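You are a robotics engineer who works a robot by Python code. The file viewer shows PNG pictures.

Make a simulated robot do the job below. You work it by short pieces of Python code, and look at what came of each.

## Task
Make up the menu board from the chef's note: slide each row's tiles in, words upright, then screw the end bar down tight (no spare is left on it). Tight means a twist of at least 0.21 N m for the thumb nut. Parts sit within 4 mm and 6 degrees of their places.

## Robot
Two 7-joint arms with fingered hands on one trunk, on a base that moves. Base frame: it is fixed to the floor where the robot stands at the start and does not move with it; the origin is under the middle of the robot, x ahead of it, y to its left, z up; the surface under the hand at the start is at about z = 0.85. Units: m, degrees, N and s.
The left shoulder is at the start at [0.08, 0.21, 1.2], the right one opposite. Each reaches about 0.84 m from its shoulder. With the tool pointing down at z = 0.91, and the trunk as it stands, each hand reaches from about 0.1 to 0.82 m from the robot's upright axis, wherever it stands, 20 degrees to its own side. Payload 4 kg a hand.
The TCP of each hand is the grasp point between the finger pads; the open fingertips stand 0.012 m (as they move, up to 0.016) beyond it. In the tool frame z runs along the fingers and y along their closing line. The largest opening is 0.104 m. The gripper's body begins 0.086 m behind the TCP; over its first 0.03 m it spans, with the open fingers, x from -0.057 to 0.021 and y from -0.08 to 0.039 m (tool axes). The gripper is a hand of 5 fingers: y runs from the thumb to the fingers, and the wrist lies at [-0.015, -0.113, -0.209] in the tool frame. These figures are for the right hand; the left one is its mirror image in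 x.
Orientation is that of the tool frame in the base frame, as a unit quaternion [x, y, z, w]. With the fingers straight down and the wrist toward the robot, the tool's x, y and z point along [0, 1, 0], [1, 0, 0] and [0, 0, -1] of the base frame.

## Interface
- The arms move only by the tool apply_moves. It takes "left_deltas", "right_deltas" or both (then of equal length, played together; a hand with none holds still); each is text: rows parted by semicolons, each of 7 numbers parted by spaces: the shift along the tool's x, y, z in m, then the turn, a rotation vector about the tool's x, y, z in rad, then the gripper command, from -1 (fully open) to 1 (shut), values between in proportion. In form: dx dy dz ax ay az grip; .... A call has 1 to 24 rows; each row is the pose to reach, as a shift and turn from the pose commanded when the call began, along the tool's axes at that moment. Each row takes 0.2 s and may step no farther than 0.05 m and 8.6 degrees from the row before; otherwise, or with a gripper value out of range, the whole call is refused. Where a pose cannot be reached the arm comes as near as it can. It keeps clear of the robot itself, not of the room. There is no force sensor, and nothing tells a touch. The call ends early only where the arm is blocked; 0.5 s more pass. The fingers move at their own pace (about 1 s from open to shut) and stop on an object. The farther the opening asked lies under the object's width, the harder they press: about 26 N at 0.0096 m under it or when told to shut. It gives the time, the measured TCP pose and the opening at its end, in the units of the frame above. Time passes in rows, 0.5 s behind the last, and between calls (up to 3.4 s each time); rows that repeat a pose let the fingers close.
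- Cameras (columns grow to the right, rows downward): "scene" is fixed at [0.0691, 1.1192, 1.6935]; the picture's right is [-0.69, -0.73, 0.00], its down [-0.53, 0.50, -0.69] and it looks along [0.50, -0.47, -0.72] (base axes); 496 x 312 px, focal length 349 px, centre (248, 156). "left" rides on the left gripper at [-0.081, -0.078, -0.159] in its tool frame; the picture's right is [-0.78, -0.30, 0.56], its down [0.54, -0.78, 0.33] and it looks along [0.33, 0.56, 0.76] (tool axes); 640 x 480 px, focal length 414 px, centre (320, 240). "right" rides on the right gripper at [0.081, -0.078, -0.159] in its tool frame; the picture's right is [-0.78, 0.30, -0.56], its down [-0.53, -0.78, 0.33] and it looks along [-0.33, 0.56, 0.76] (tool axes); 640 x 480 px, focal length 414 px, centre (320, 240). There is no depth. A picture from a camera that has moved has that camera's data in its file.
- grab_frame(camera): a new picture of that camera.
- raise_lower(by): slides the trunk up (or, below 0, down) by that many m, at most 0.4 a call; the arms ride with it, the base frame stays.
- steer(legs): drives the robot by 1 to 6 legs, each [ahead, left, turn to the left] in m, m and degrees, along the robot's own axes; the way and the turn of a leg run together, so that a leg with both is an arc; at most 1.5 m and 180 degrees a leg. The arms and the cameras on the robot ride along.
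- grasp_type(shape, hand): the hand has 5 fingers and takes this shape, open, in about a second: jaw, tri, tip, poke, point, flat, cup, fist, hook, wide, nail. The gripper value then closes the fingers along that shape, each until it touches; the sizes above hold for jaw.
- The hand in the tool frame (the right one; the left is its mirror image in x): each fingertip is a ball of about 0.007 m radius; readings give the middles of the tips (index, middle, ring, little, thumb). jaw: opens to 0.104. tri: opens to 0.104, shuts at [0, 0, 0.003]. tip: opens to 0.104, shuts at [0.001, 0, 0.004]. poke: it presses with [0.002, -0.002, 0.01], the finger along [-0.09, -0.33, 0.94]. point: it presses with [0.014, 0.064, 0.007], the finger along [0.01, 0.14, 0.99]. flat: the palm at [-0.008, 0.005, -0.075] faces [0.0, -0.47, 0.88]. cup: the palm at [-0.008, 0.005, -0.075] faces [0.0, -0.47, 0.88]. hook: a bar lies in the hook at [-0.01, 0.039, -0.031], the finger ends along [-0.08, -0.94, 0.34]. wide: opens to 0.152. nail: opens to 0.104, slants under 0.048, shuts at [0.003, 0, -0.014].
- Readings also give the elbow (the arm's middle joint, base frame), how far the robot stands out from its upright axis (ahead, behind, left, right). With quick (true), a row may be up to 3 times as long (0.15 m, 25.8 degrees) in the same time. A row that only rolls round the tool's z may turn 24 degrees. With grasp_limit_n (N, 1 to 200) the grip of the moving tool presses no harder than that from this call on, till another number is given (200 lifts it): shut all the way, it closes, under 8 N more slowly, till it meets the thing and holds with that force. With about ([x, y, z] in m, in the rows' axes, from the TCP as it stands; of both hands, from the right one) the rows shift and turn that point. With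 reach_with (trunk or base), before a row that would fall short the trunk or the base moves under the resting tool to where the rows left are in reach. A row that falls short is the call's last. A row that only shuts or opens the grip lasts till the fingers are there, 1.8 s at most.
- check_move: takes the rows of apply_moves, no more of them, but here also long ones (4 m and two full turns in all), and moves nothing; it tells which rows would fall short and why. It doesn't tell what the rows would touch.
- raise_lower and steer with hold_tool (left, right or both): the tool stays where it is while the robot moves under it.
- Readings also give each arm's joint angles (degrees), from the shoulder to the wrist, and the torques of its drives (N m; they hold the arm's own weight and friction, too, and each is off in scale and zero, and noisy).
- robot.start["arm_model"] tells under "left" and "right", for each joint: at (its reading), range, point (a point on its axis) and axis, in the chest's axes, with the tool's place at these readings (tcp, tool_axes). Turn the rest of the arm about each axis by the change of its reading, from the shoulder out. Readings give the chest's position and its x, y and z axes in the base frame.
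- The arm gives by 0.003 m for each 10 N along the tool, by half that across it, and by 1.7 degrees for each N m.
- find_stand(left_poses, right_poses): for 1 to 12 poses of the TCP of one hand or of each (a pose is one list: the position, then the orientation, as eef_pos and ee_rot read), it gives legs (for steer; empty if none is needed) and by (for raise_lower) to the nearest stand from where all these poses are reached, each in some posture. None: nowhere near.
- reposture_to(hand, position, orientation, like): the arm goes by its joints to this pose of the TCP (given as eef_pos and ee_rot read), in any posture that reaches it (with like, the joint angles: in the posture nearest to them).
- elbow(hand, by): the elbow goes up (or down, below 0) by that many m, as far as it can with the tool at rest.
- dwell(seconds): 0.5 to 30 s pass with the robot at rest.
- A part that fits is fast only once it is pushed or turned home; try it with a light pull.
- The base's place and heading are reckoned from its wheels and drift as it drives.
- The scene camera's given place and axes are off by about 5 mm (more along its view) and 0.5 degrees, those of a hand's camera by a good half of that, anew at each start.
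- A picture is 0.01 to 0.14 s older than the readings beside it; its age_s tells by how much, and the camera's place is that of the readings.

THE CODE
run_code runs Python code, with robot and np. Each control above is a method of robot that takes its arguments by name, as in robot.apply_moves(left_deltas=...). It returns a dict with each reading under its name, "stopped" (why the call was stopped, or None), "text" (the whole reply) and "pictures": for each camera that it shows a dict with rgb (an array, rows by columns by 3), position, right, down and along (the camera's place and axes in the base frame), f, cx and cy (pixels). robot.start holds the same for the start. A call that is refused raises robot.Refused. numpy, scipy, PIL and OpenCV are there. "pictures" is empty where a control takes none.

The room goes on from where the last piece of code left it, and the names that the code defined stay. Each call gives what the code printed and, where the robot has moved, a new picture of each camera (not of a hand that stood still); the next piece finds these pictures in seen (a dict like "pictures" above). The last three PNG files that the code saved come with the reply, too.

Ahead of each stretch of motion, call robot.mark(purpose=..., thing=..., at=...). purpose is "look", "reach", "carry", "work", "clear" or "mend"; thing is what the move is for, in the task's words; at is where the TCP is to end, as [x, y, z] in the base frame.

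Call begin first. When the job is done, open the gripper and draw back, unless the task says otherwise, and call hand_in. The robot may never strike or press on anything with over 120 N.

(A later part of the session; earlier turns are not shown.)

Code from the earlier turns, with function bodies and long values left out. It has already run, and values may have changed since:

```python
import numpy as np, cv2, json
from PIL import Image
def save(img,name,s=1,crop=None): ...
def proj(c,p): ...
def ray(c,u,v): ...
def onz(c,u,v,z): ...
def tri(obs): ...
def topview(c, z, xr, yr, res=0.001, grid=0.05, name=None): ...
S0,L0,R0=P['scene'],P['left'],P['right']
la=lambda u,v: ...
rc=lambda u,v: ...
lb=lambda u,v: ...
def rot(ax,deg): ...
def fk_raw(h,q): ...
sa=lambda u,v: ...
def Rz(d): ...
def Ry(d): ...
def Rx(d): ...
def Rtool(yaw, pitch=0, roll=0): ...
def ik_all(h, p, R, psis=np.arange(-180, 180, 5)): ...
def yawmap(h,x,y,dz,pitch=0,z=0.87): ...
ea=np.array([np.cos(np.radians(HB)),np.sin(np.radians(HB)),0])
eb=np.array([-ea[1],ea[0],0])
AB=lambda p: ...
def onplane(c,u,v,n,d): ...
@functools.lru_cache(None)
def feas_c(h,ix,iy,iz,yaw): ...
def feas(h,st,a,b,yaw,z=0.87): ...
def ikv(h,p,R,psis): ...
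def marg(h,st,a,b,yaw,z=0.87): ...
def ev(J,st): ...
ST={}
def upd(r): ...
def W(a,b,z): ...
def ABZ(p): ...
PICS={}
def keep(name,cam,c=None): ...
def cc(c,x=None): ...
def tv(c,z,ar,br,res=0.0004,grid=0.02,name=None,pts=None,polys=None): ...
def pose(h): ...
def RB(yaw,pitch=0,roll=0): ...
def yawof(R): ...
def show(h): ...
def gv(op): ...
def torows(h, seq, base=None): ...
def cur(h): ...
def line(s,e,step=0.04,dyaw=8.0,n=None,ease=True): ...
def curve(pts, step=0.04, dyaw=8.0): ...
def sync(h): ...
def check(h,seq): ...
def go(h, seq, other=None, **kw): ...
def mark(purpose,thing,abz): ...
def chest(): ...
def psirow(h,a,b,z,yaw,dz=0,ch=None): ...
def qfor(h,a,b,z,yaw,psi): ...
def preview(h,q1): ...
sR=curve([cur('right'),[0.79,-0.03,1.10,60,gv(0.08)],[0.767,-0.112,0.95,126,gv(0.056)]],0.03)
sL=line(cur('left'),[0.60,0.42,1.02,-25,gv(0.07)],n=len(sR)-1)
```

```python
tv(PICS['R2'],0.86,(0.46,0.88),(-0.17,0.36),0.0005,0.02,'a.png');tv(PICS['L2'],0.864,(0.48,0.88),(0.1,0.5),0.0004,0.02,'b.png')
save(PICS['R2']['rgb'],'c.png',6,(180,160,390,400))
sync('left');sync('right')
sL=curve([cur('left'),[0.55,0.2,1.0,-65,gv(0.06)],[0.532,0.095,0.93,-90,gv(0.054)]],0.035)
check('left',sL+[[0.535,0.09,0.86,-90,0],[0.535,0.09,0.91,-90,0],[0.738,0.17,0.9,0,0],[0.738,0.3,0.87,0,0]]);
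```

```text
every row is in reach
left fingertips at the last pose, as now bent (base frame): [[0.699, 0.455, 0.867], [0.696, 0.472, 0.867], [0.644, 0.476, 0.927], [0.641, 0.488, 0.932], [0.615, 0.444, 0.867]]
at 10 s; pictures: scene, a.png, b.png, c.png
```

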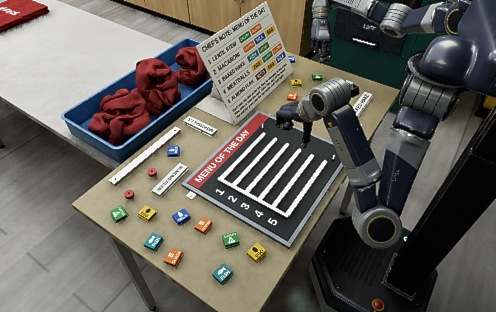

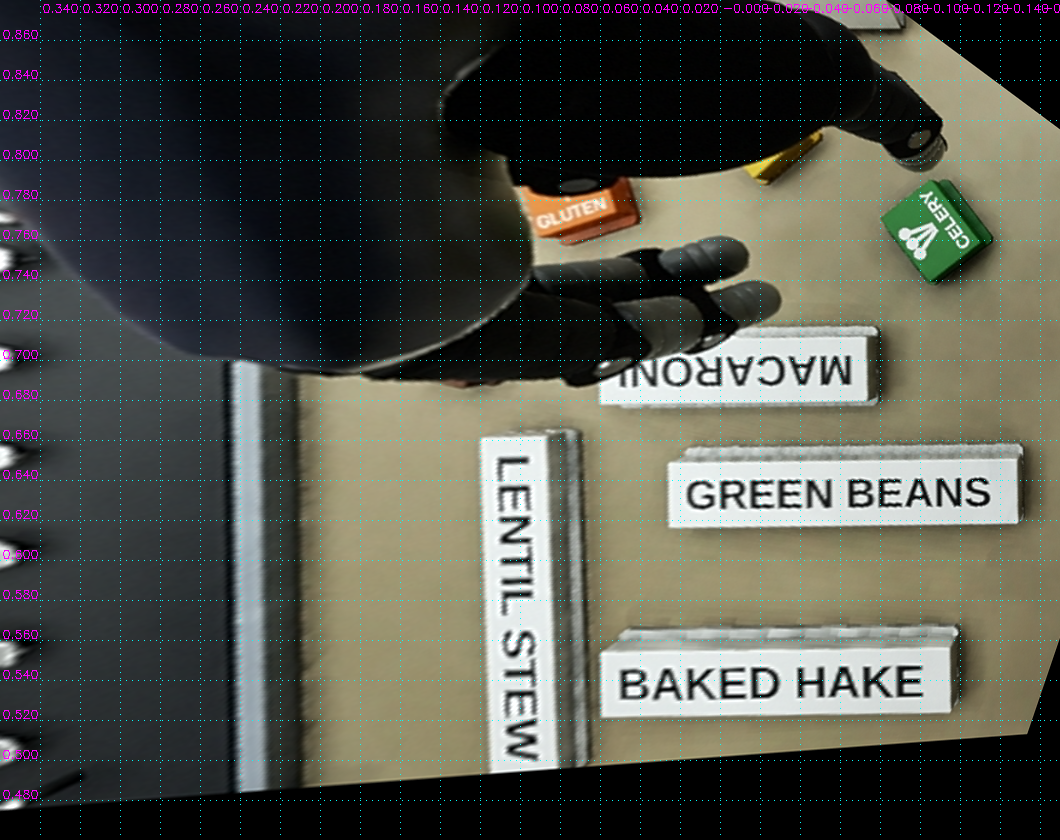

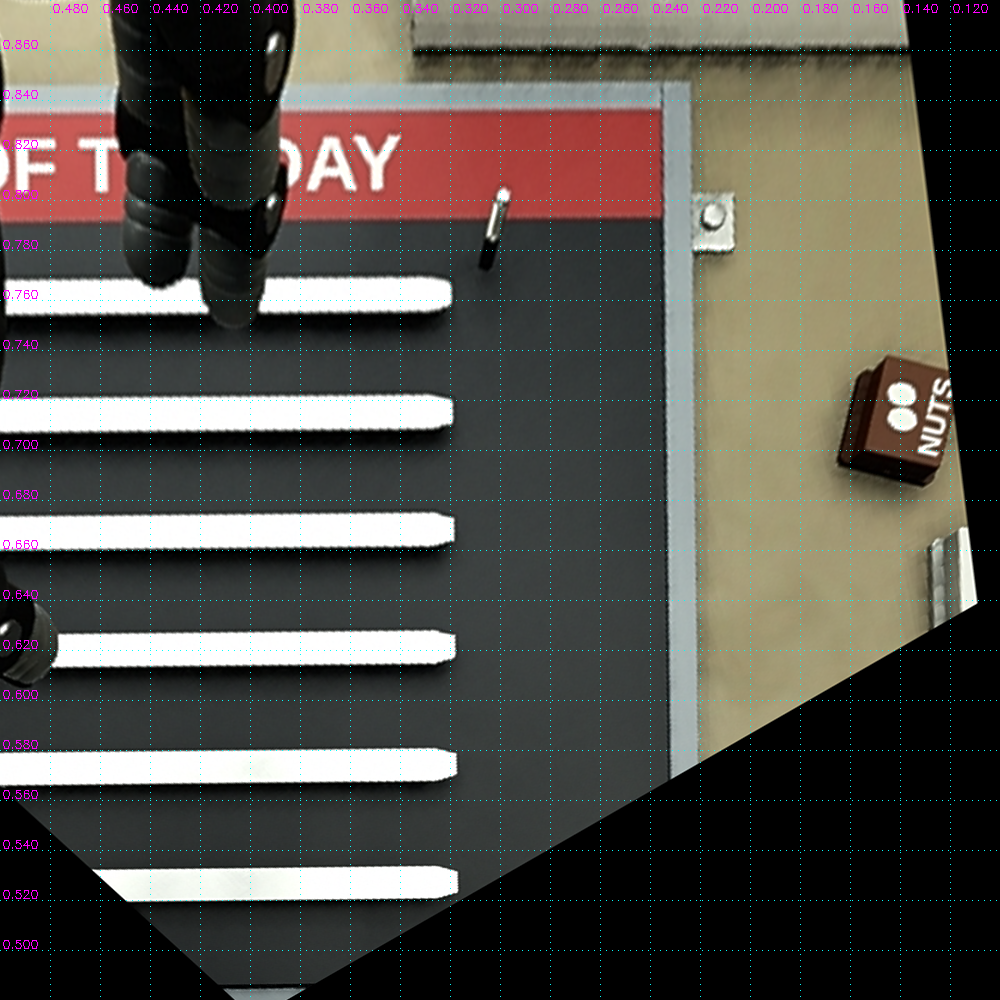

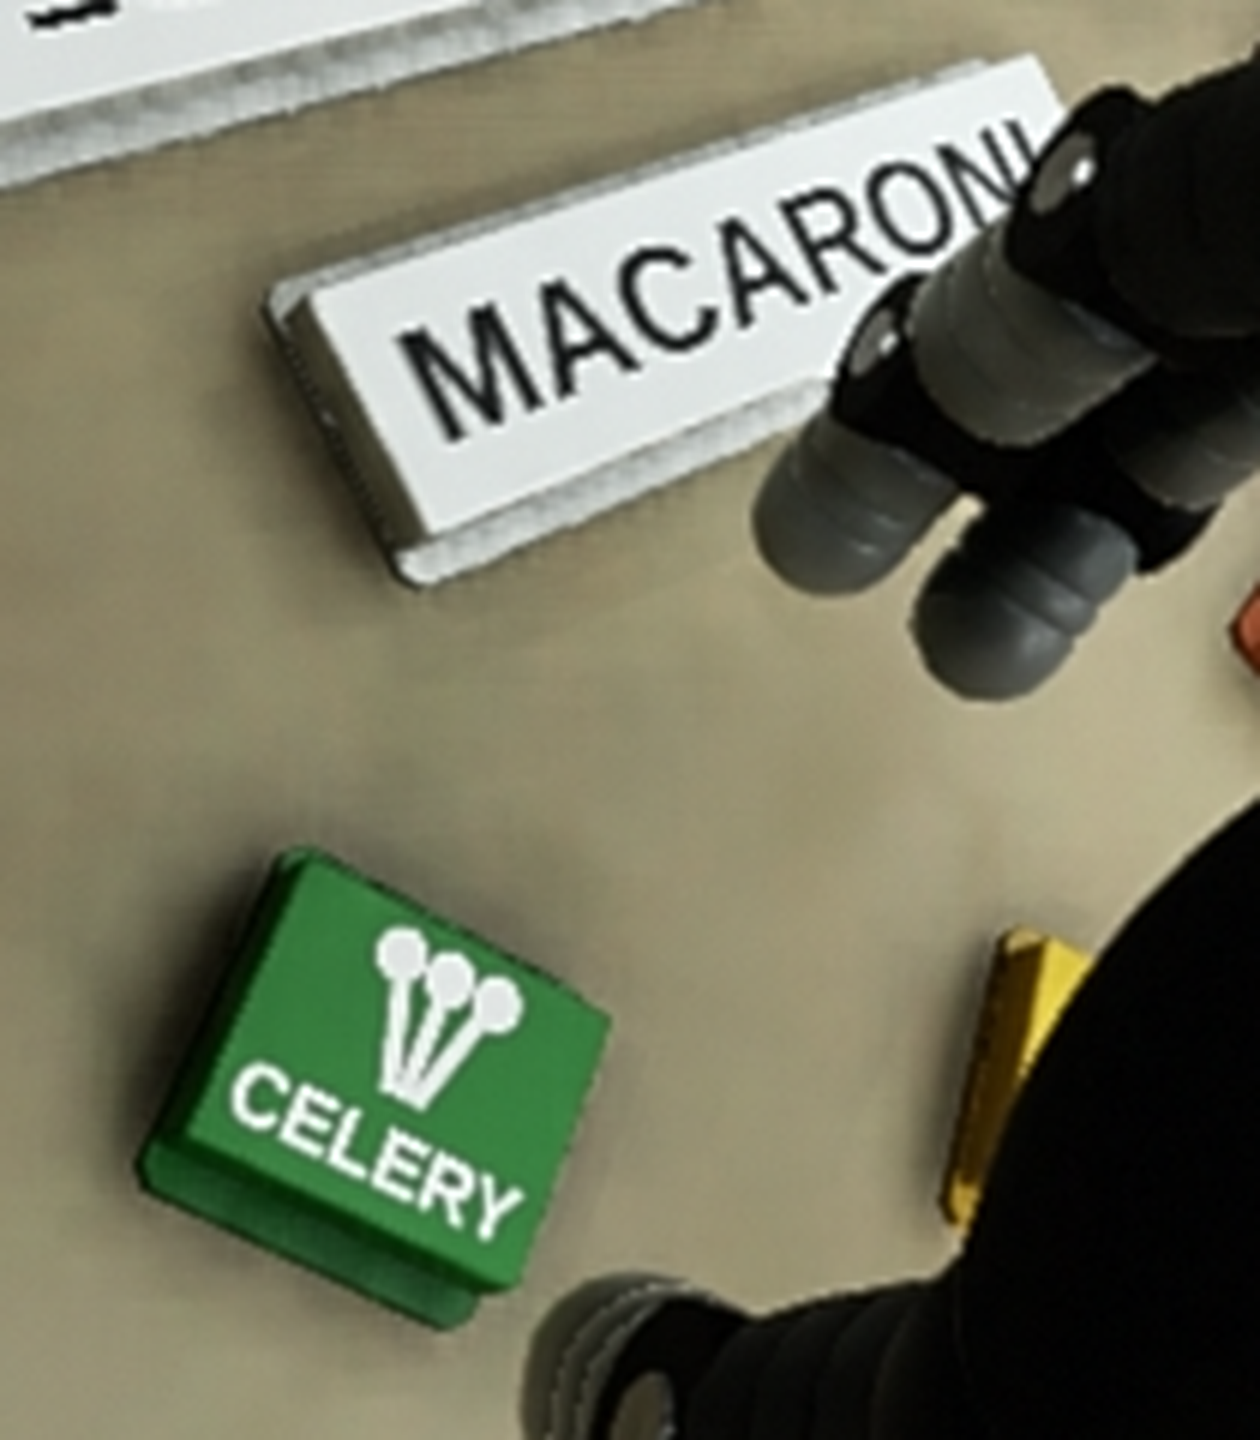

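```python
mark('reach','LENTIL STEW tile',[0.532,0.098,0.92])
sL=curve([cur('left'),[0.55,0.2,1.0,-65,gv(0.056)],[0.532,0.098,0.92,-90,gv(0.046)]],0.035)
go('left',sL); keep('L3','left'); print(ST['left_fingertips'])
save(PICS['L3']['rgb'],'a.png',2)
```

```text
left abz [0.533  0.0997 0.9189] yaw -90.00 tilt [0.14 0.22] open 0.0454 q [30.0, 36.4, -85.7, 113.3, 50.8, -76.0, -18.4] t 13.1
   err mm [ 1.   1.7 -1.1] yaw 0.00
[[-0.0092, 0.0304, 0.0042], [0.0086, 0.0295, 0.004], [0.0249, -0.0066, -0.0548], [0.0357, -0.0082, -0.0627], [0.0001, -0.0312, 0.0031]]
at 13 s; pictures: scene, left, a.png
```

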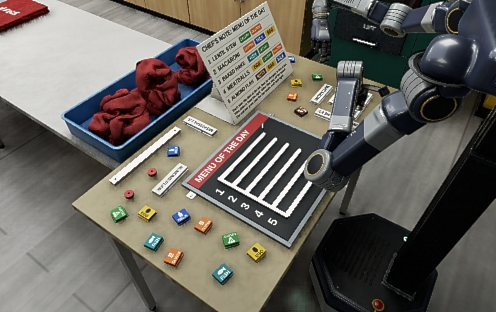

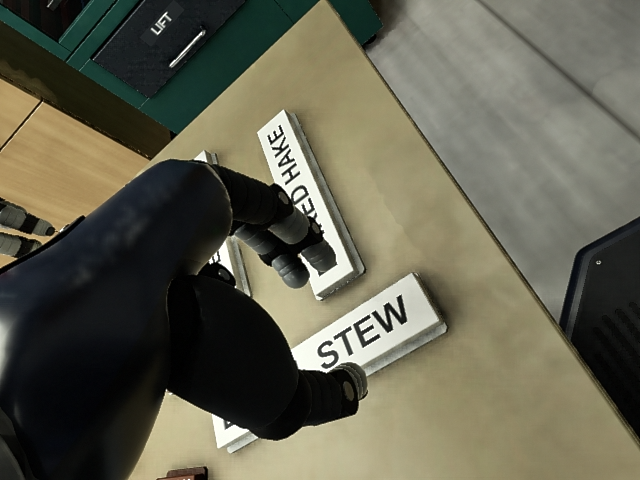

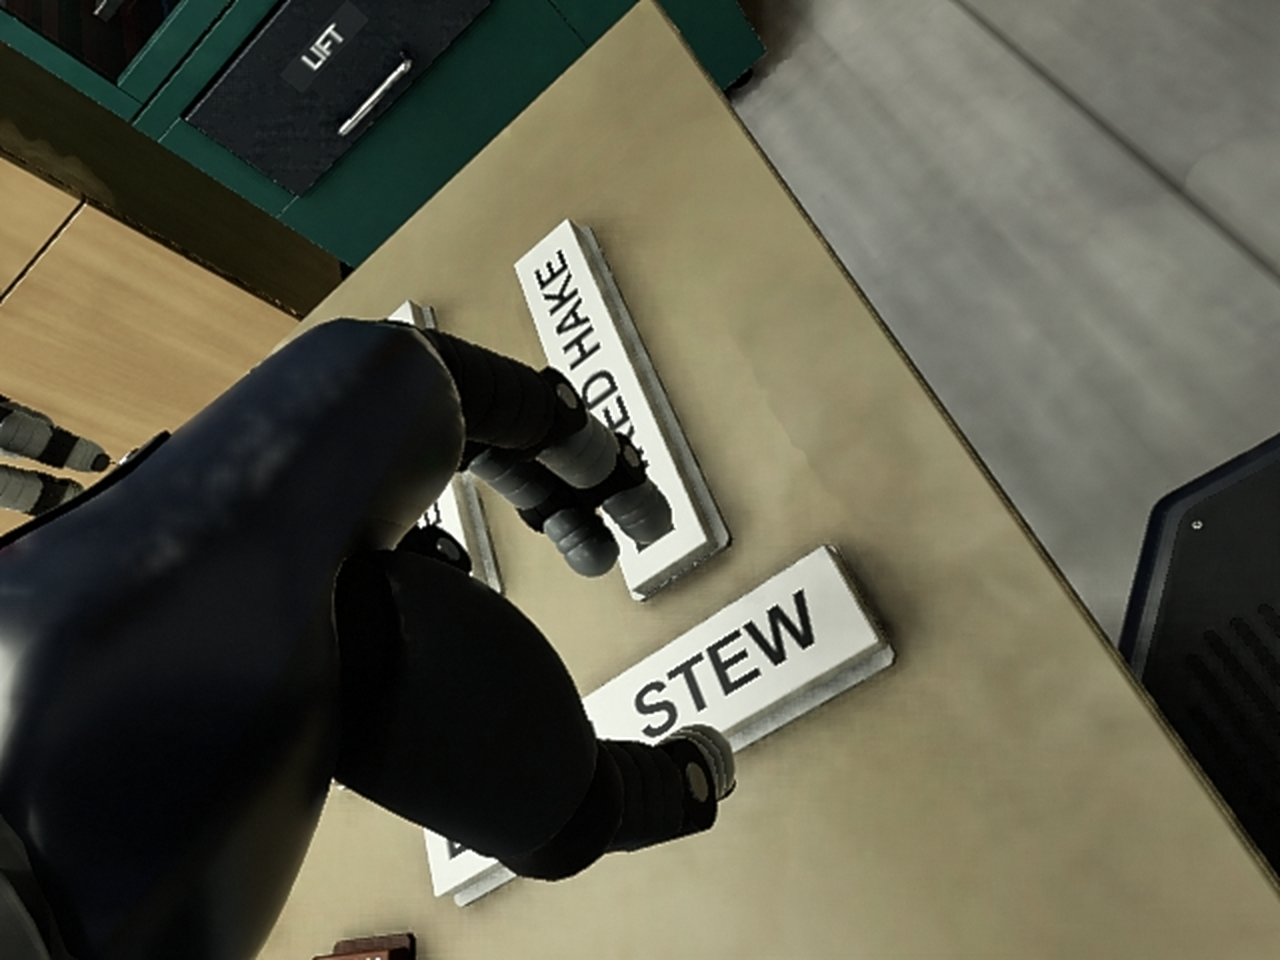

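```python
from scipy.optimize import least_squares
from scipy.ndimage import map_coordinates, gaussian_filter1d
for n,c,k in (('L0',L0,'left'),('R0',R0,'right')):
    d=dict(c); d['cam']=k; PICS[n]=d
def W3(a,b,z): return np.asarray(a)[...,None]*ea+np.asarray(b)[...,None]*eb+np.asarray(z)[...,None]*np.array([0,0,1.])
def rect(a,b,th,L,Wd):
    up=np.array([np.cos(np.radians(th)),np.sin(np.radians(th))]); lf=np.array([-up[1],up[0]]); c=np.array([a,b])
    return np.array([c+up*Wd/2+lf*L/2,c+up*Wd/2-lf*L/2,c-up*Wd/2-lf*L/2,c-up*Wd/2+lf*L/2])
def segs_of(poly,z):
    Q=W3(poly[:,0],poly[:,1],np.broadcast_to(z,len(poly))); return np.stack([Q,np.roll(Q,-1,0)],1)
def sample(img,uv):
    return np.stack([map_coordinates(img[...,k].astype(float),[uv[...,1]-0.5,uv[...,0]-0.5],order=1,mode='nearest') for k in range(3)],-1)
def facecol(c,poly,z):
    g=np.linspace(0.04,0.96,25); U,V=np.meshgrid(g,g); U=U.ravel()[:,None];V=V.ravel()[:,None]
    q=poly[0]*(1-U)*(1-V)+poly[1]*U*(1-V)+poly[2]*U*V+poly[3]*(1-U)*V
    uv=proj(c,W3(q[:,0],q[:,1],np.full(len(q),z))); ok=(uv[:,0]>1)&(uv[:,0]<639)&(uv[:,1]>1)&(uv[:,1]<479)
    if ok.sum()<30: return None
    return sample(c['rgb'],uv[ok])
def findedges(c,segs,cen,c0,rin=4,rout=5,T=28,margin=0.002,sp=2.5):
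    out=[]
    for i,(p,q) in enumerate(segs):
        if min((p-c['position'])@c['along'],(q-c['position'])@c['along'])<0.02: continue
        Lg=np.linalg.norm(q-p); u0,u1=proj(c,p),proj(c,q); n=int(np.clip(np.linalg.norm(u1-u0)/sp,3,60))
        t=np.linspace(margin/Lg,1-margin/Lg,n)[:,None]; uv=proj(c,p+(q-p)*t)
        d=(u1-u0)/np.linalg.norm(u1-u0); nr=np.array([-d[1],d[0]])
        if nr@(u0-proj(c,cen))<0: nr=-nr
        s=np.arange(-rin,rout+.01,0.25)
        for u in uv:
            if not(rout+1<u[0]<639-rout and rout+1<u[1]<479-rout): continue
            pr=np.mean([sample(c['rgb'],u+k*d+s[:,None]*nr) for k in(-1,0,1)],0)
            dd=np.linalg.norm(pr-c0,axis=1); good=np.where(dd<T)[0]
            if len(good)<3 or good[0]>len(s)*0.45: continue
            j0=good[0]; ref=np.median(pr[j0:j0+5],0); dd=np.linalg.norm(pr-ref,axis=1)
            ex=np.where((dd>T)&(np.arange(len(s))>j0+2))[0]
            if not len(ex): continue
            g=np.linalg.norm(gaussian_filter1d(pr,1.5,axis=0,order=1),axis=1); j=ex[0]
            lo,hi=max(j-3,1),min(j+7,len(s)-1)
            if hi<=lo: continue
            k=lo+np.argmax(g[lo:hi]); w=slice(max(k-3,0),k+4); ww=np.clip(g[w]-0.6*g[k],0,None)
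            out.append((i,*(u+nr*(s[w]@ww/ww.sum()))))
    return np.array(out).reshape(-1,3)
def segres(c,segs,E):
    i=E[:,0].astype(int); u0=proj(c,segs[i,0]); u1=proj(c,segs[i,1]); d=u1-u0; d/=np.linalg.norm(d,axis=1)[:,None]
    v=E[:,1:]-u0; return v[:,0]*d[:,1]-v[:,1]*d[:,0]
def colfor(c,poly,z,kind):
    S=facecol(c,poly,z)
    if S is None: return None
    if kind=='white':
        S=S[(S.min(1)>150)&(np.ptp(S,axis=1)<32)]
    else:
        hsv=cv2.cvtColor(S.clip(0,255).astype(np.uint8)[None],cv2.COLOR_RGB2HSV)[0].astype(float)
        h0={'orange':11,'yellow':25,'green':64,'blue':111,'teal':92,'brown':7,'red':178}[kind]
        dh=np.abs((hsv[:,0]-h0+90)%180-90); S=S[(dh<11)&(hsv[:,1]>(70 if kind=='brown' else 110))&(hsv[:,2]>40)]
    return np.median(S,0) if len(S)>25 else None
TILES={'LENTIL':[0.577,0.102,-89,0.17,'white'],'HAKE':[0.540,-0.027,1,0.17,'white'],'BEANS':[0.634,-0.06,1,0.17,'white'],'MAC':[0.696,-0.006,180,0.13,'white'],
'MEAT':[0.973,0.411,90,0.13,'white'],'FLAN':[0.888,0.652,183,0.13,'white'],'NUTS':[0.712,0.132,78,0.04,'brown'],'GLU_R':[0.787,0.07,18,0.04,'orange'],'CEL_R':[0.765,-0.104,126,0.04,'green'],
'EGG_R':[0.820,-0.021,-52,0.04,'yellow'],'MILK_N':[0.768,0.733,-14,0.04,'blue'],'GLU_1':[0.70,0.719,3,0.04,'orange'],'MILK_F':[0.963,0.558,40,0.04,'blue'],'CEL_F':[0.919,0.828,72,0.04,'green'],'EGG_F':[0.855,0.782,-88,0.04,'yellow'],'CEL_N':[0.608,0.710,148,0.04,'green']}
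def overlay(c,polys,z,name=None,s=2,E=None,crop=None):
    im=cv2.resize(c['rgb'],None,fx=s,fy=s,interpolation=cv2.INTER_CUBIC)
    for pl in polys:
        Q=W3(pl[:,0],pl[:,1],np.broadcast_to(z,len(pl))) if pl.shape[1]==2 else pl
        if (((Q-c['position'])@c['along'])<0.02).any(): continue
        cv2.polylines(im,[np.round((proj(c,Q)*s-0.5)*16).astype(np.int32)],True,(255,0,0),1,cv2.LINE_AA,4)
    if E is not None:
        for e in E: cv2.circle(im,tuple(np.round(e[1:]*s-0.5).astype(int)),1,(0,255,255),-1)
    if crop: im=im[crop[1]*s:crop[3]*s,crop[0]*s:crop[2]*s]
    if name: Image.fromarray(im).save(name)
    return im
pl=[rect(*v[:4],0.032) for v in TILES.values()]
ims={n:overlay(cc(PICS[n]),pl,0.859,s=1) for n in ('L0','R0','L1','R1','L2','R2','L3')}
Image.fromarray(np.vstack([np.hstack([ims['L0'],ims['R0']]),np.hstack([ims['L1'],ims['R1']])])).save('a.png')
Image.fromarray(np.vstack([np.hstack([ims['L2'],ims['R2']]),np.hstack([ims['L3'],ims['L3']*0])])).save('b.png')
```

```text
at 13 s; pictures: a.png, b.png
```

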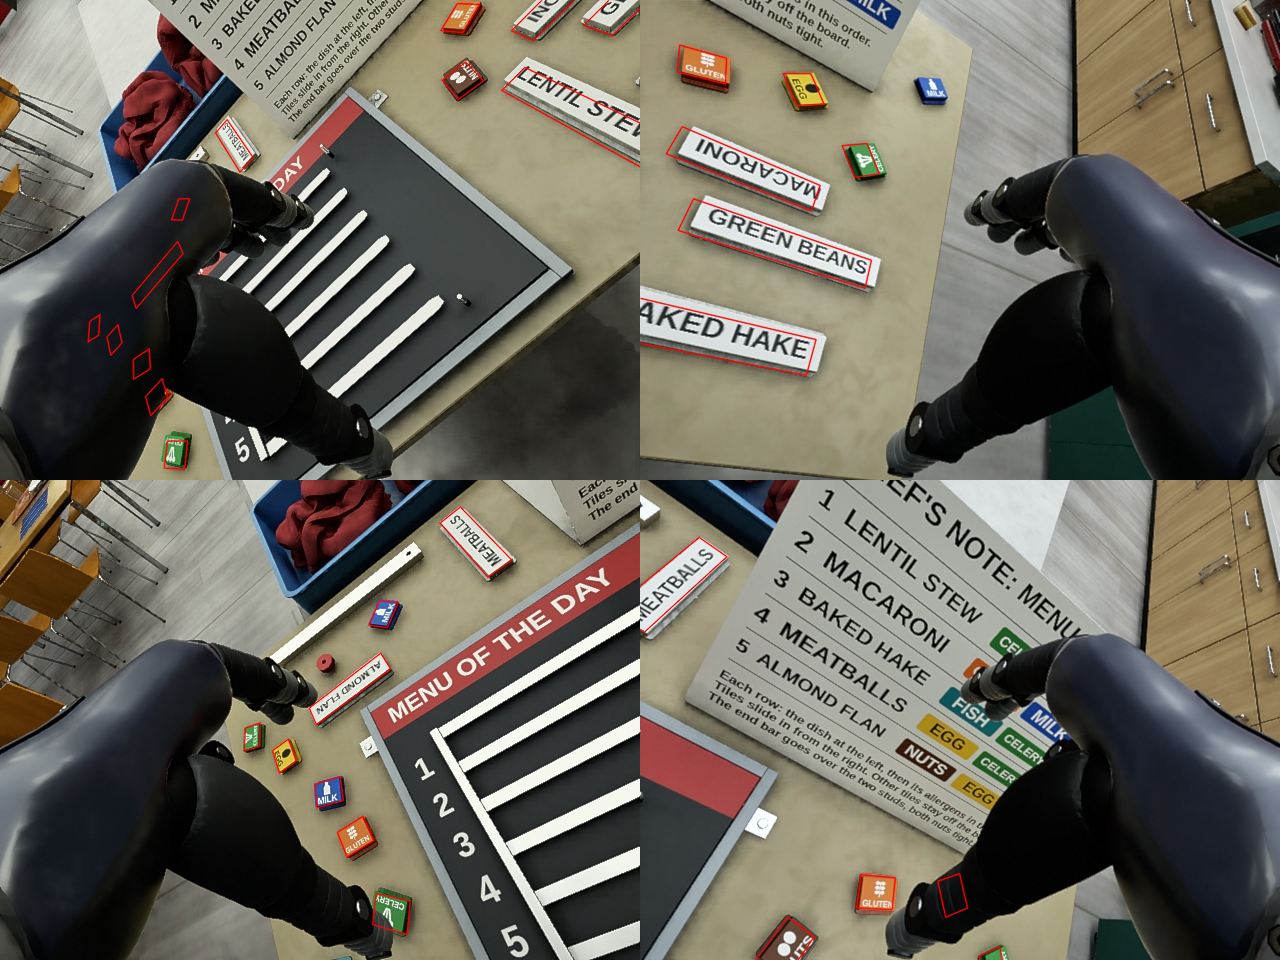

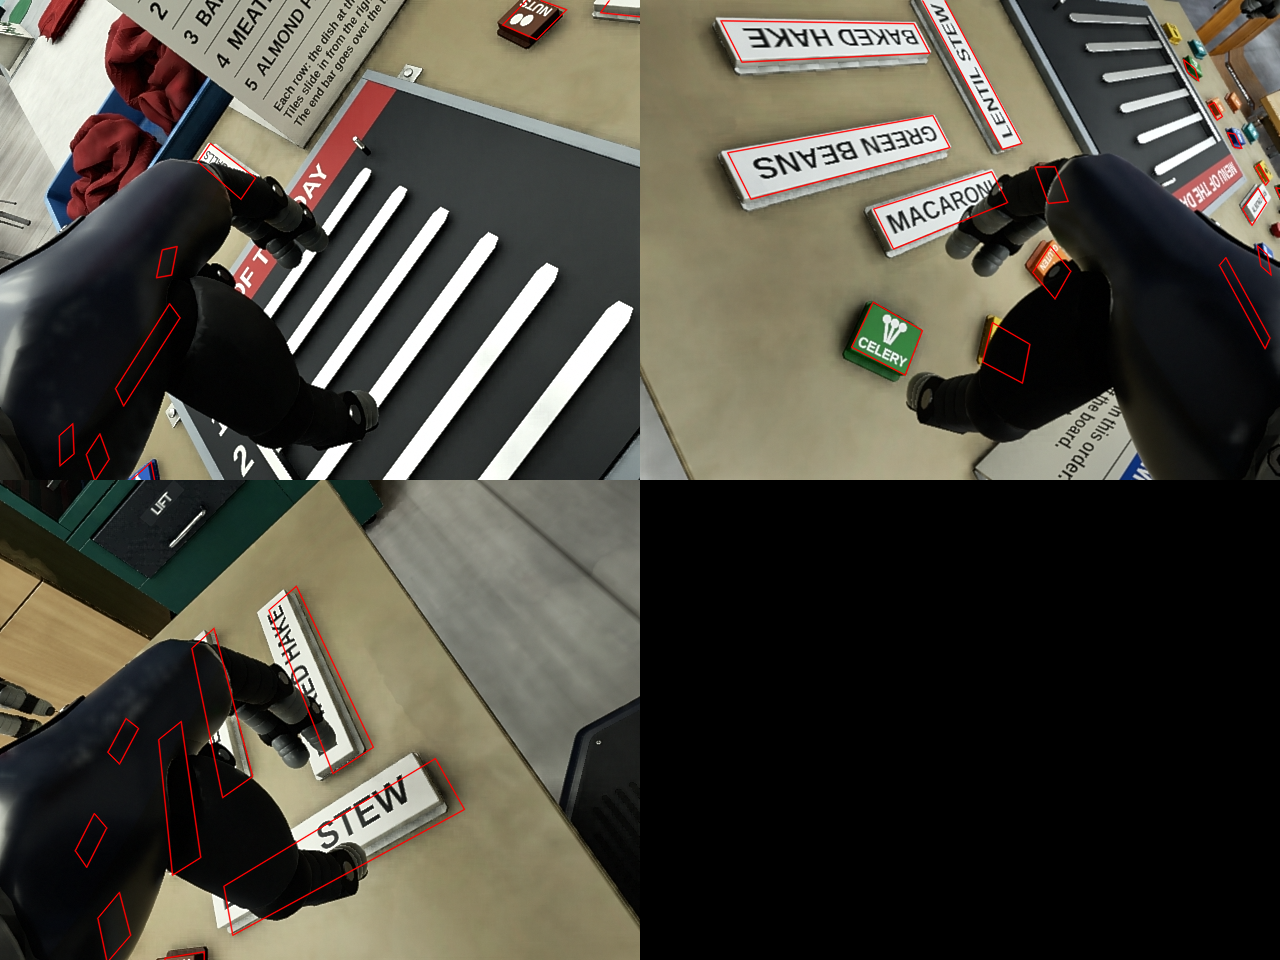

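```python
def rectify(c,z,a0,b0,th,hw,hl,res=0.0004):
    v=np.arange(hw,-hw-1e-9,-res); u=np.arange(hl,-hl-1e-9,-res); V,U=np.meshgrid(v,u,indexing='ij')
    ct,s_=np.cos(np.radians(th)),np.sin(np.radians(th))
    p=W3(a0+V*ct-U*s_,b0+V*s_+U*ct,np.full_like(V,z)); uv=proj(c,p)-0.5
    ok=(uv[...,0]>0)&(uv[...,0]<639)&(uv[...,1]>0)&(uv[...,1]<479)&(((p-c['position'])@c['along'])>0.01)
    return cv2.remap(c['rgb'],uv[...,0].astype(np.float32),uv[...,1].astype(np.float32),cv2.INTER_LINEAR),ok
def coarse(c,a,b,th,L,z,c0,rng=0.012,dths=(-4,-2,0,2,4),Wd=0.032,T=35):
    res=0.0004;best=None
    for dt in dths:
        im,ok=rectify(c,z,a,b,th+dt,Wd/2+0.002+rng,L/2+0.002+rng,res)
        m=(np.linalg.norm(im.astype(float)-c0,axis=2)<T).astype(np.float32); m=np.where(ok,m-0.5,0).astype(np.float32)
        hh,ww=int(round(Wd/res)),int(round(L/res)); k=-np.ones((hh+10,ww+10),np.float32); k[5:-5,5:-5]=1; k[10:-10,10:-10]=0.15
        sc=cv2.matchTemplate(m,k,cv2.TM_CCORR); i,j=np.unravel_index(sc.argmax(),sc.shape)
        if best is None or sc[i,j]>best[0]:
            dv=((m.shape[0]-k.shape[0])/2-i)*res; du=((m.shape[1]-k.shape[1])/2-j)*res; t=np.radians(th+dt)
            best=(sc[i,j],a+dv*np.cos(t)-du*np.sin(t),b+dv*np.sin(t)+du*np.cos(t),th+dt)
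    return np.array(best[1:])
def fittile(c,a,b,th,L,kind,z,rng=0.012,dths=(-4,-2,0,2,4),Wd=0.032,T=28):
    c0=colfor(c,rect(a,b,th,L,Wd),z,kind)
    if c0 is None: return None
    x=coarse(c,a,b,th,L,z,c0,rng,dths,Wd) if rng else np.array([a,b,th]); x0=x.copy()
    c1=colfor(c,rect(*x,L,Wd),z,kind); c0=c0 if c1 is None else c1
    if kind=='brown': T=18
    for it,r in enumerate((4,3,3)):
        E=findedges(c,segs_of(rect(*x,L,Wd),z),W(x[0],x[1],z),c0,r,r+1,T)
        if len(E)<8: return None
        f=lambda x:np.r_[segres(c,segs_of(rect(*x,L,Wd),z),E),(x-x0)*[100,100,0.1]]
        x=least_squares(f,x,loss='cauchy',f_scale=0.5,x_scale=[1e-3,1e-3,1]).x
    r=f(x)[:len(E)]; E=E[np.abs(r)<1.5]
    return x,E,np.bincount(E[:,0].astype(int),minlength=4),np.sqrt(np.mean(r[np.abs(r)<1.5]**2))
OBS={}
vis={'L0':['LENTIL','MAC','BEANS','MEAT','NUTS','GLU_R','CEL_N'],'R0':['HAKE','BEANS','MAC','GLU_R','EGG_R','CEL_R'],'L1':['MEAT','FLAN','MILK_N','GLU_1','MILK_F','CEL_F','EGG_F','CEL_N'],'R1':['MEAT','NUTS','GLU_R'],'L2':['NUTS','LENTIL'],'R2':['LENTIL','HAKE','BEANS','MAC','CEL_R'],'L3':['LENTIL','HAKE']}
ims={}
for n,ts in vis.items():
    c=cc(PICS[n]); pl=[];EE=[]
    for t in ts:
        r=fittile(c,*TILES[t],0.861)
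        if r is None: print(n,t,None); continue
        print(n,t,r[0],r[2],round(r[3],2)); OBS[n,t]=r[1]; pl.append(rect(*r[0],TILES[t][3],0.032)); EE.append(r[1])
    ims[n]=overlay(c,pl,0.861,s=1)
Image.fromarray(np.vstack([np.hstack([ims['L0'],ims['R0']]),np.hstack([ims['L1'],ims['R1']])])).save('a.png')
Image.fromarray(np.vstack([np.hstack([ims['L2'],ims['R2']]),np.hstack([ims['L3'],ims['L3']*0])])).save('b.png')
```

```text
L0 LENTIL [  0.5841   0.0919 -88.6417] [44  0 54 13] 0.13
L0 MAC [  0.7003  -0.0129 180.0272] [16  9 11  0] 0.09
L0 BEANS [ 0.6408 -0.0659  0.718 ] [ 5  0  9 11] 0.05
L0 MEAT [ 0.975   0.4045 90.1041] [17  7 17  7] 0.18
L0 NUTS [ 0.7158  0.1274 76.4589] [ 9 11  2 12] 0.27
L0 GLU_R [ 0.7871  0.0669 18.0296] [10  0 11  8] 0.13
L0 CEL_N [  0.616    0.7111 142.9526] [6 8 6 9] 0.28
R0 HAKE [ 0.5458 -0.0349  0.1357] [17 14 47  0] 0.1
R0 BEANS [ 0.6392 -0.069   0.184 ] [60 11 60  0] 0.27
R0 MAC [  0.7003  -0.0136 180.2623] [60 12 58  1] 0.25
R0 GLU_R [ 0.788   0.0665 17.7213] [18 10 19 10] 0.22
R0 EGG_R [  0.8212  -0.0244 -49.4894] [11 10 14 10] 0.2
R0 CEL_R [  0.7691  -0.1121 127.3267] [10  9  7  9] 0.15
L1 MEAT [ 0.9728  0.4094 91.2873] [29 10 29 11] 0.55
L1 FLAN [  0.8882   0.6521 183.3889] [37  6 36  7] 0.14
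L1 MILK_N [  0.769    0.7337 -15.4326] [9 9 1 8] 0.18
L1 GLU_1 [0.6994 0.7193 4.2422] [12 10 12  9] 0.2
L1 MILK_F [ 0.9642  0.5573 41.1239] [7 6 2 6] 0.19
L1 CEL_F [ 0.9192  0.829  71.4008] [4 5 4 3] 0.16
L1 EGG_F [  0.8551   0.7809 -87.1451] [7 8 2 6] 0.06
L1 CEL_N [  0.6105   0.7124 143.1627] [ 4  7 14 13] 0.39
R1 MEAT [ 0.9734  0.4089 90.644 ] [31 13 44  1] 0.37
R1 NUTS [ 0.7139  0.1286 75.8489] [20 13  7  0] 0.06
R1 GLU_R [ 0.7867  0.0676 18.0153] [ 6 11 14 13] 0.33
L2 NUTS [ 0.7179  0.1322 76.756 ] [14  9  2 16] 0.32
L2 LENTIL None
R2 LENTIL [  0.5772   0.0993 -88.1516] [57  0 57  8] 0.43
R2 HAKE [ 0.54   -0.0304  0.7107] [60 18 60  0] 0.33
R2 BEANS [ 0.6341 -0.0599  0.6706] [60  0 60 14] 0.3
R2 MAC [  0.6952  -0.0089 180.7212] [50  0 26 18] 0.22
R2 CEL_R [  0.7649  -0.1053 127.9112] [ 9 19 24 20] 0.43
L3 LENTIL [  0.5865   0.0934 -88.306 ] [29  3 21  1] 0.18
L3 HAKE [ 0.5514 -0.0317  0.5918] [31 14 60 18] 0.32
at 13 s; pictures: a.png, b.png
```

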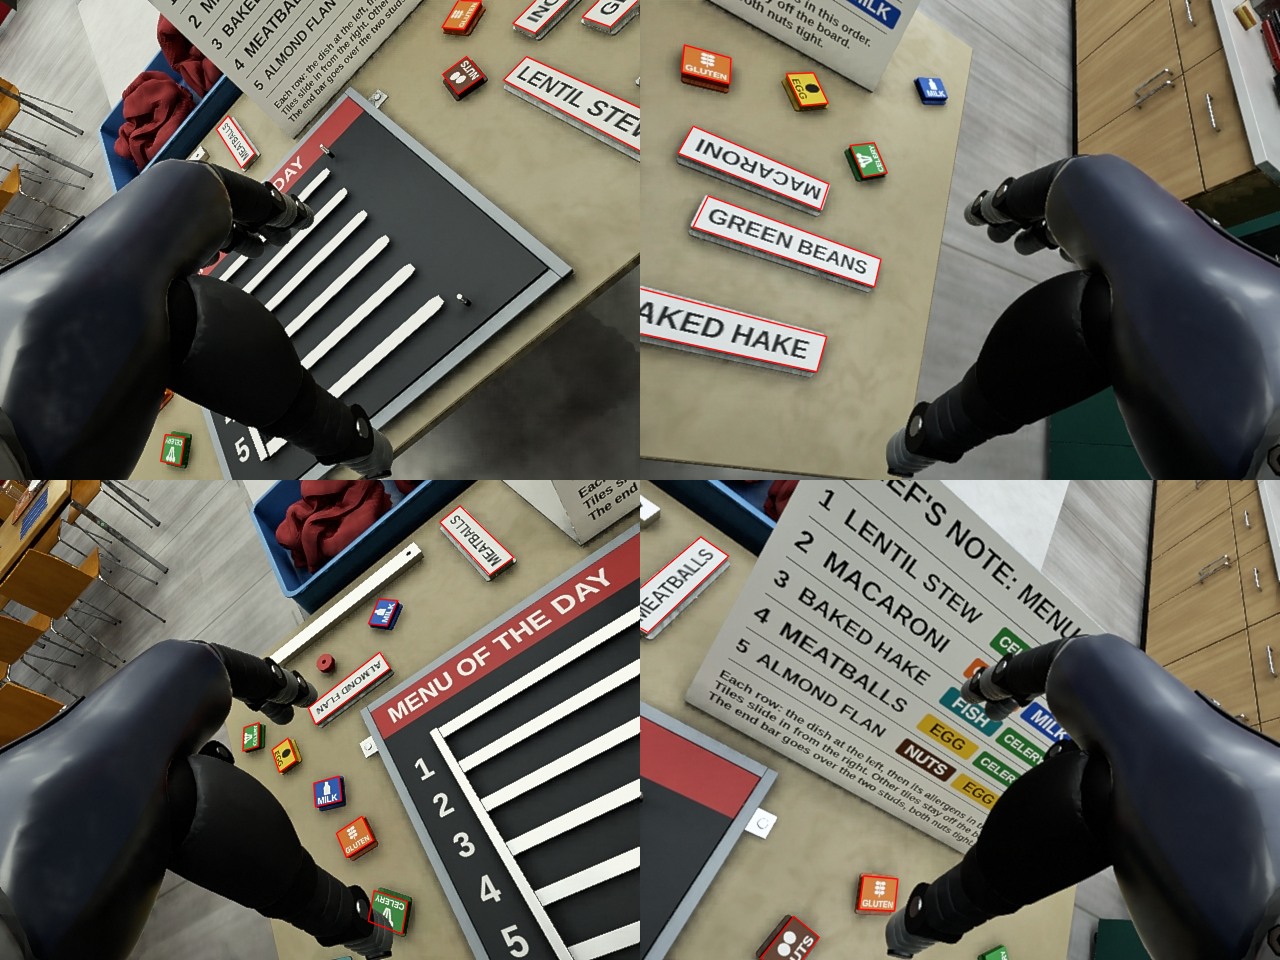

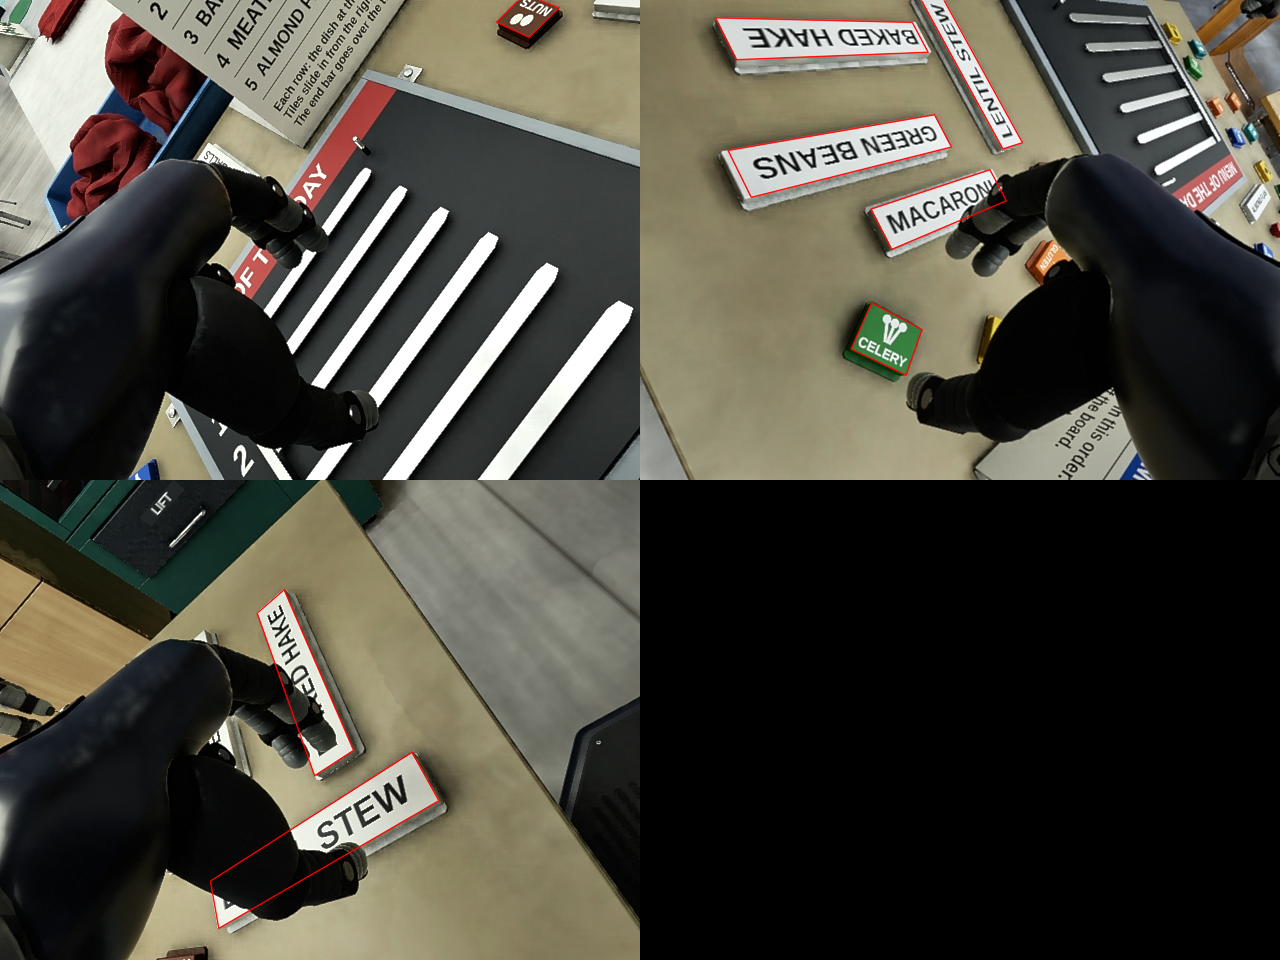

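```python
def fittile(c,a,b,th,L,kind,z,rng=0.012,dths=(-4,-2,0,2,4),Wd=0.032,T=28,free=True):
    c0=colfor(c,rect(a,b,th,L,Wd),z,kind)
    if c0 is None: return None
    x=coarse(c,a,b,th,L,z,c0,rng,dths,Wd) if rng else np.array([a,b,th]); x=np.r_[x,L,Wd]; x0=x.copy()
    c1=colfor(c,rect(*x),z,kind); c0=c0 if c1 is None else c1
    if kind=='brown': T=18
    w=np.array([100,100,0.1,600,600]) if free else np.array([100,100,0.1,1e4,1e4])
    for it,(r,ro) in enumerate(((4,8),(3,6),(3,4))):
        E=findedges(c,segs_of(rect(*x),z),W(x[0],x[1],z),c0,r,ro,T)
        if len(E)<8: return None
        f=lambda x:np.r_[segres(c,segs_of(rect(*x),z),E),(x-x0)*w]
        x=least_squares(f,x,loss='cauchy',f_scale=0.5,x_scale=[1e-3,1e-3,1,1e-3,1e-3]).x
    r=f(x)[:len(E)]; E=E[np.abs(r)<1.2]
    return x,E,np.bincount(E[:,0].astype(int),minlength=4),np.sqrt(np.mean(r[np.abs(r)<1.2]**2))
# board: [a of row 3 centre at the mouth, b of rail ends, heading, pitch, rail width, z of rail top]
def bw(B,u,v): # u: left from the mouth, v: up from row 3
    t=np.radians(B[2]); return np.stack([B[0]+v*np.cos(t)-u*np.sin(t),B[1]+v*np.sin(t)+u*np.cos(t)],-1)
def railsegs(B,k):
    v=(2.5-k)*B[3]; w=B[4]/2
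    q=bw(B,np.array([0.013,0.24,0.013,0.24,0,0]),np.array([v+w,v+w,v-w,v-w,v+0.005,v-0.005]))
    return W3(q[:,0],q[:,1],np.full(6,B[5])).reshape(3,2,3), W(*bw(B,np.array(0.03),np.array(v)),B[5])
def railedges(c,B,r=4,ro=6):
    out={}
    for k in range(6):
        sg,cen=railsegs(B,k); v=(2.5-k)*B[3]
        poly=bw(B,np.array([0.24,0.0,0.0,0.24]),np.array([v+.006,v+.006,v-.006,v-.006]))
        c0=colfor(c,poly,B[5],'white')
        if c0 is None: continue
        E=findedges(c,sg,cen,c0,r,ro,70,margin=0.002,sp=3)
        if len(E): out[k]=E
    return out
def fitboard(c,B,free=(0,1,2),its=((4,7),(3,5),(3,4))):
    B=np.array(B,float); B0=B.copy(); free=list(free)
    for r,ro in its:
        EE=railedges(c,B,r,ro)
        if not EE: return None
        def f(x):
            b=B.copy(); b[free]=x
            return np.r_[np.concatenate([segres(c,railsegs(b,k)[0],E) for k,E in EE.items()]),(b-B0)*[100,100,.1,100,100,100]]
        B[free]=least_squares(f,B[free],loss='cauchy',f_scale=0.5,x_scale=np.array([1e-3,1e-3,1,1e-4,1e-4,1e-3])[free]).x
    EE={k:E[np.abs(segres(c,railsegs(B,k)[0],E))<1.2] for k,E in EE.items()}
    r=np.concatenate([segres(c,railsegs(B,k)[0],E) for k,E in EE.items()])
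    return B,EE,sum(np.bincount(E[:,0].astype(int),minlength=3) for E in EE.values()),np.sqrt(np.mean(r**2))
OBS={};ROBS={}
for n,ts in vis.items():
    c=cc(PICS[n])
    for t in ts:
        if (n,t)==('L1','CEL_N'): continue
        r=fittile(c,*TILES[t],0.861)
        if r is None: continue
        print(n,t,r[0],r[2],round(r[3],2)); OBS[n,t]=r[1]
for n,B in (('L0',[0.6465,0.316,0.1,0.047,0.0136,0.864]),('L1',[0.6415,0.319,0.5,0.047,0.0136,0.864]),('L2',[0.645,0.318,0.5,0.047,0.0136,0.864])):
    r=fitboard(cc(PICS[n]),B,(0,1,2,3,4)); print(n,r[0],r[2],r[3]); ROBS[n]=r[1]
```

```text
L0 LENTIL [  0.5841   0.092  -88.6677   0.17     0.0318] [44  0 54 12] 0.07
L0 MAC [  0.7002  -0.0129 179.9304   0.13     0.0318] [16  9 11  0] 0.07
L0 BEANS [ 0.6407 -0.0659  0.6937  0.17    0.032 ] [ 5  0  9 11] 0.05
L0 MEAT [ 0.9751  0.4045 90.0817  0.1306  0.0324] [17  6 17  7] 0.09
L0 NUTS [ 0.7158  0.1276 76.0355  0.0393  0.0316] [ 9 11  4 12] 0.33
L0 GLU_R [ 0.7871  0.0669 18.0288  0.04    0.032 ] [ 8  0 11  8] 0.13
L0 CEL_N [  0.616    0.7111 142.9808   0.04     0.0318] [6 8 6 9] 0.32
R0 HAKE [ 0.5469 -0.0349  0.0821  0.17    0.0343] [40 14 47  0] 0.07
R0 BEANS [ 0.6392 -0.068   0.1806  0.1724  0.0325] [60 11 60 14] 0.08
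R0 MAC [  0.7003  -0.0144 180.2588   0.1317   0.0325] [60 12 59 10] 0.08
R0 GLU_R [ 0.7881  0.0665 17.7583  0.04    0.0323] [16 10 19 10] 0.18
R0 EGG_R [  0.8212  -0.0244 -49.5697   0.0404   0.0324] [11  9 14 10] 0.09
R0 CEL_R [  0.7691  -0.1121 127.3452   0.04     0.0322] [10  9  7  9] 0.14
L1 MEAT [ 0.9728  0.4093 90.7721  0.1301  0.0334] [28  9 27 12] 0.09
L1 FLAN [  0.8882   0.6521 183.3727   0.1304   0.0322] [37  6 36  7] 0.12
L1 MILK_N [  0.7689   0.7337 -15.4486   0.0399   0.0322] [8 9 2 9] 0.17
L1 GLU_1 [0.6994 0.7192 4.2322 0.0398 0.0322] [12 10 12  8] 0.18
L1 MILK_F [ 0.9643  0.5573 40.9183  0.0397  0.0318] [7 6 1 6] 0.13
L1 CEL_F [ 0.9193  0.829  71.7416  0.0395  0.0319] [4 5 4 4] 0.12
L1 EGG_F [  0.8551   0.7809 -87.1428   0.0401   0.0321] [7 8 2 6] 0.06
R1 MEAT [ 0.9727  0.409  90.4932  0.1313  0.0326] [31 13 44  1] 0.15
R1 NUTS [ 0.7139  0.1286 75.8919  0.04    0.0321] [20 13  7  0] 0.06
R1 GLU_R [ 0.7866  0.0675 18.132   0.0405  0.0319] [ 6 11 14 13] 0.26
L2 NUTS [ 0.7178  0.1325 76.6386  0.0393  0.0316] [13 10  2 16] 0.09
R2 LENTIL [  0.5772   0.0995 -88.1832   0.17     0.0334] [57  0 57  8] 0.07
R2 HAKE [ 0.5399 -0.0283  0.7217  0.1742  0.0326] [60 19 60 13] 0.13
R2 BEANS [ 0.6341 -0.0619  0.6727  0.1739  0.0325] [60 21 60 14] 0.08
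R2 MAC [  0.6952  -0.0072 180.6959   0.1334   0.0321] [51  5 25 18] 0.16
R2 CEL_R [  0.7646  -0.1049 127.714    0.0402   0.0332] [20 19 24 20] 0.18
L3 LENTIL [  0.587    0.0935 -88.3022   0.171    0.0319] [27  3 19  5] 0.09
L3 HAKE [ 0.5514 -0.0323  0.6     0.1712  0.0319] [31 14 60 18] 0.14
L0 [0.6462 0.3167 0.034  0.0469 0.0136 0.864 ] [221 224  18] 0.15963681988141382
L1 [0.6424 0.319  0.6647 0.0468 0.0131 0.864 ] [204 187   0] 0.11347205122659157
L2 [0.645  0.3183 0.5755 0.0471 0.0132 0.864 ] [252 248  24] 0.18778848167103854
at 13 s; pictures: none, as the robot has not moved
```

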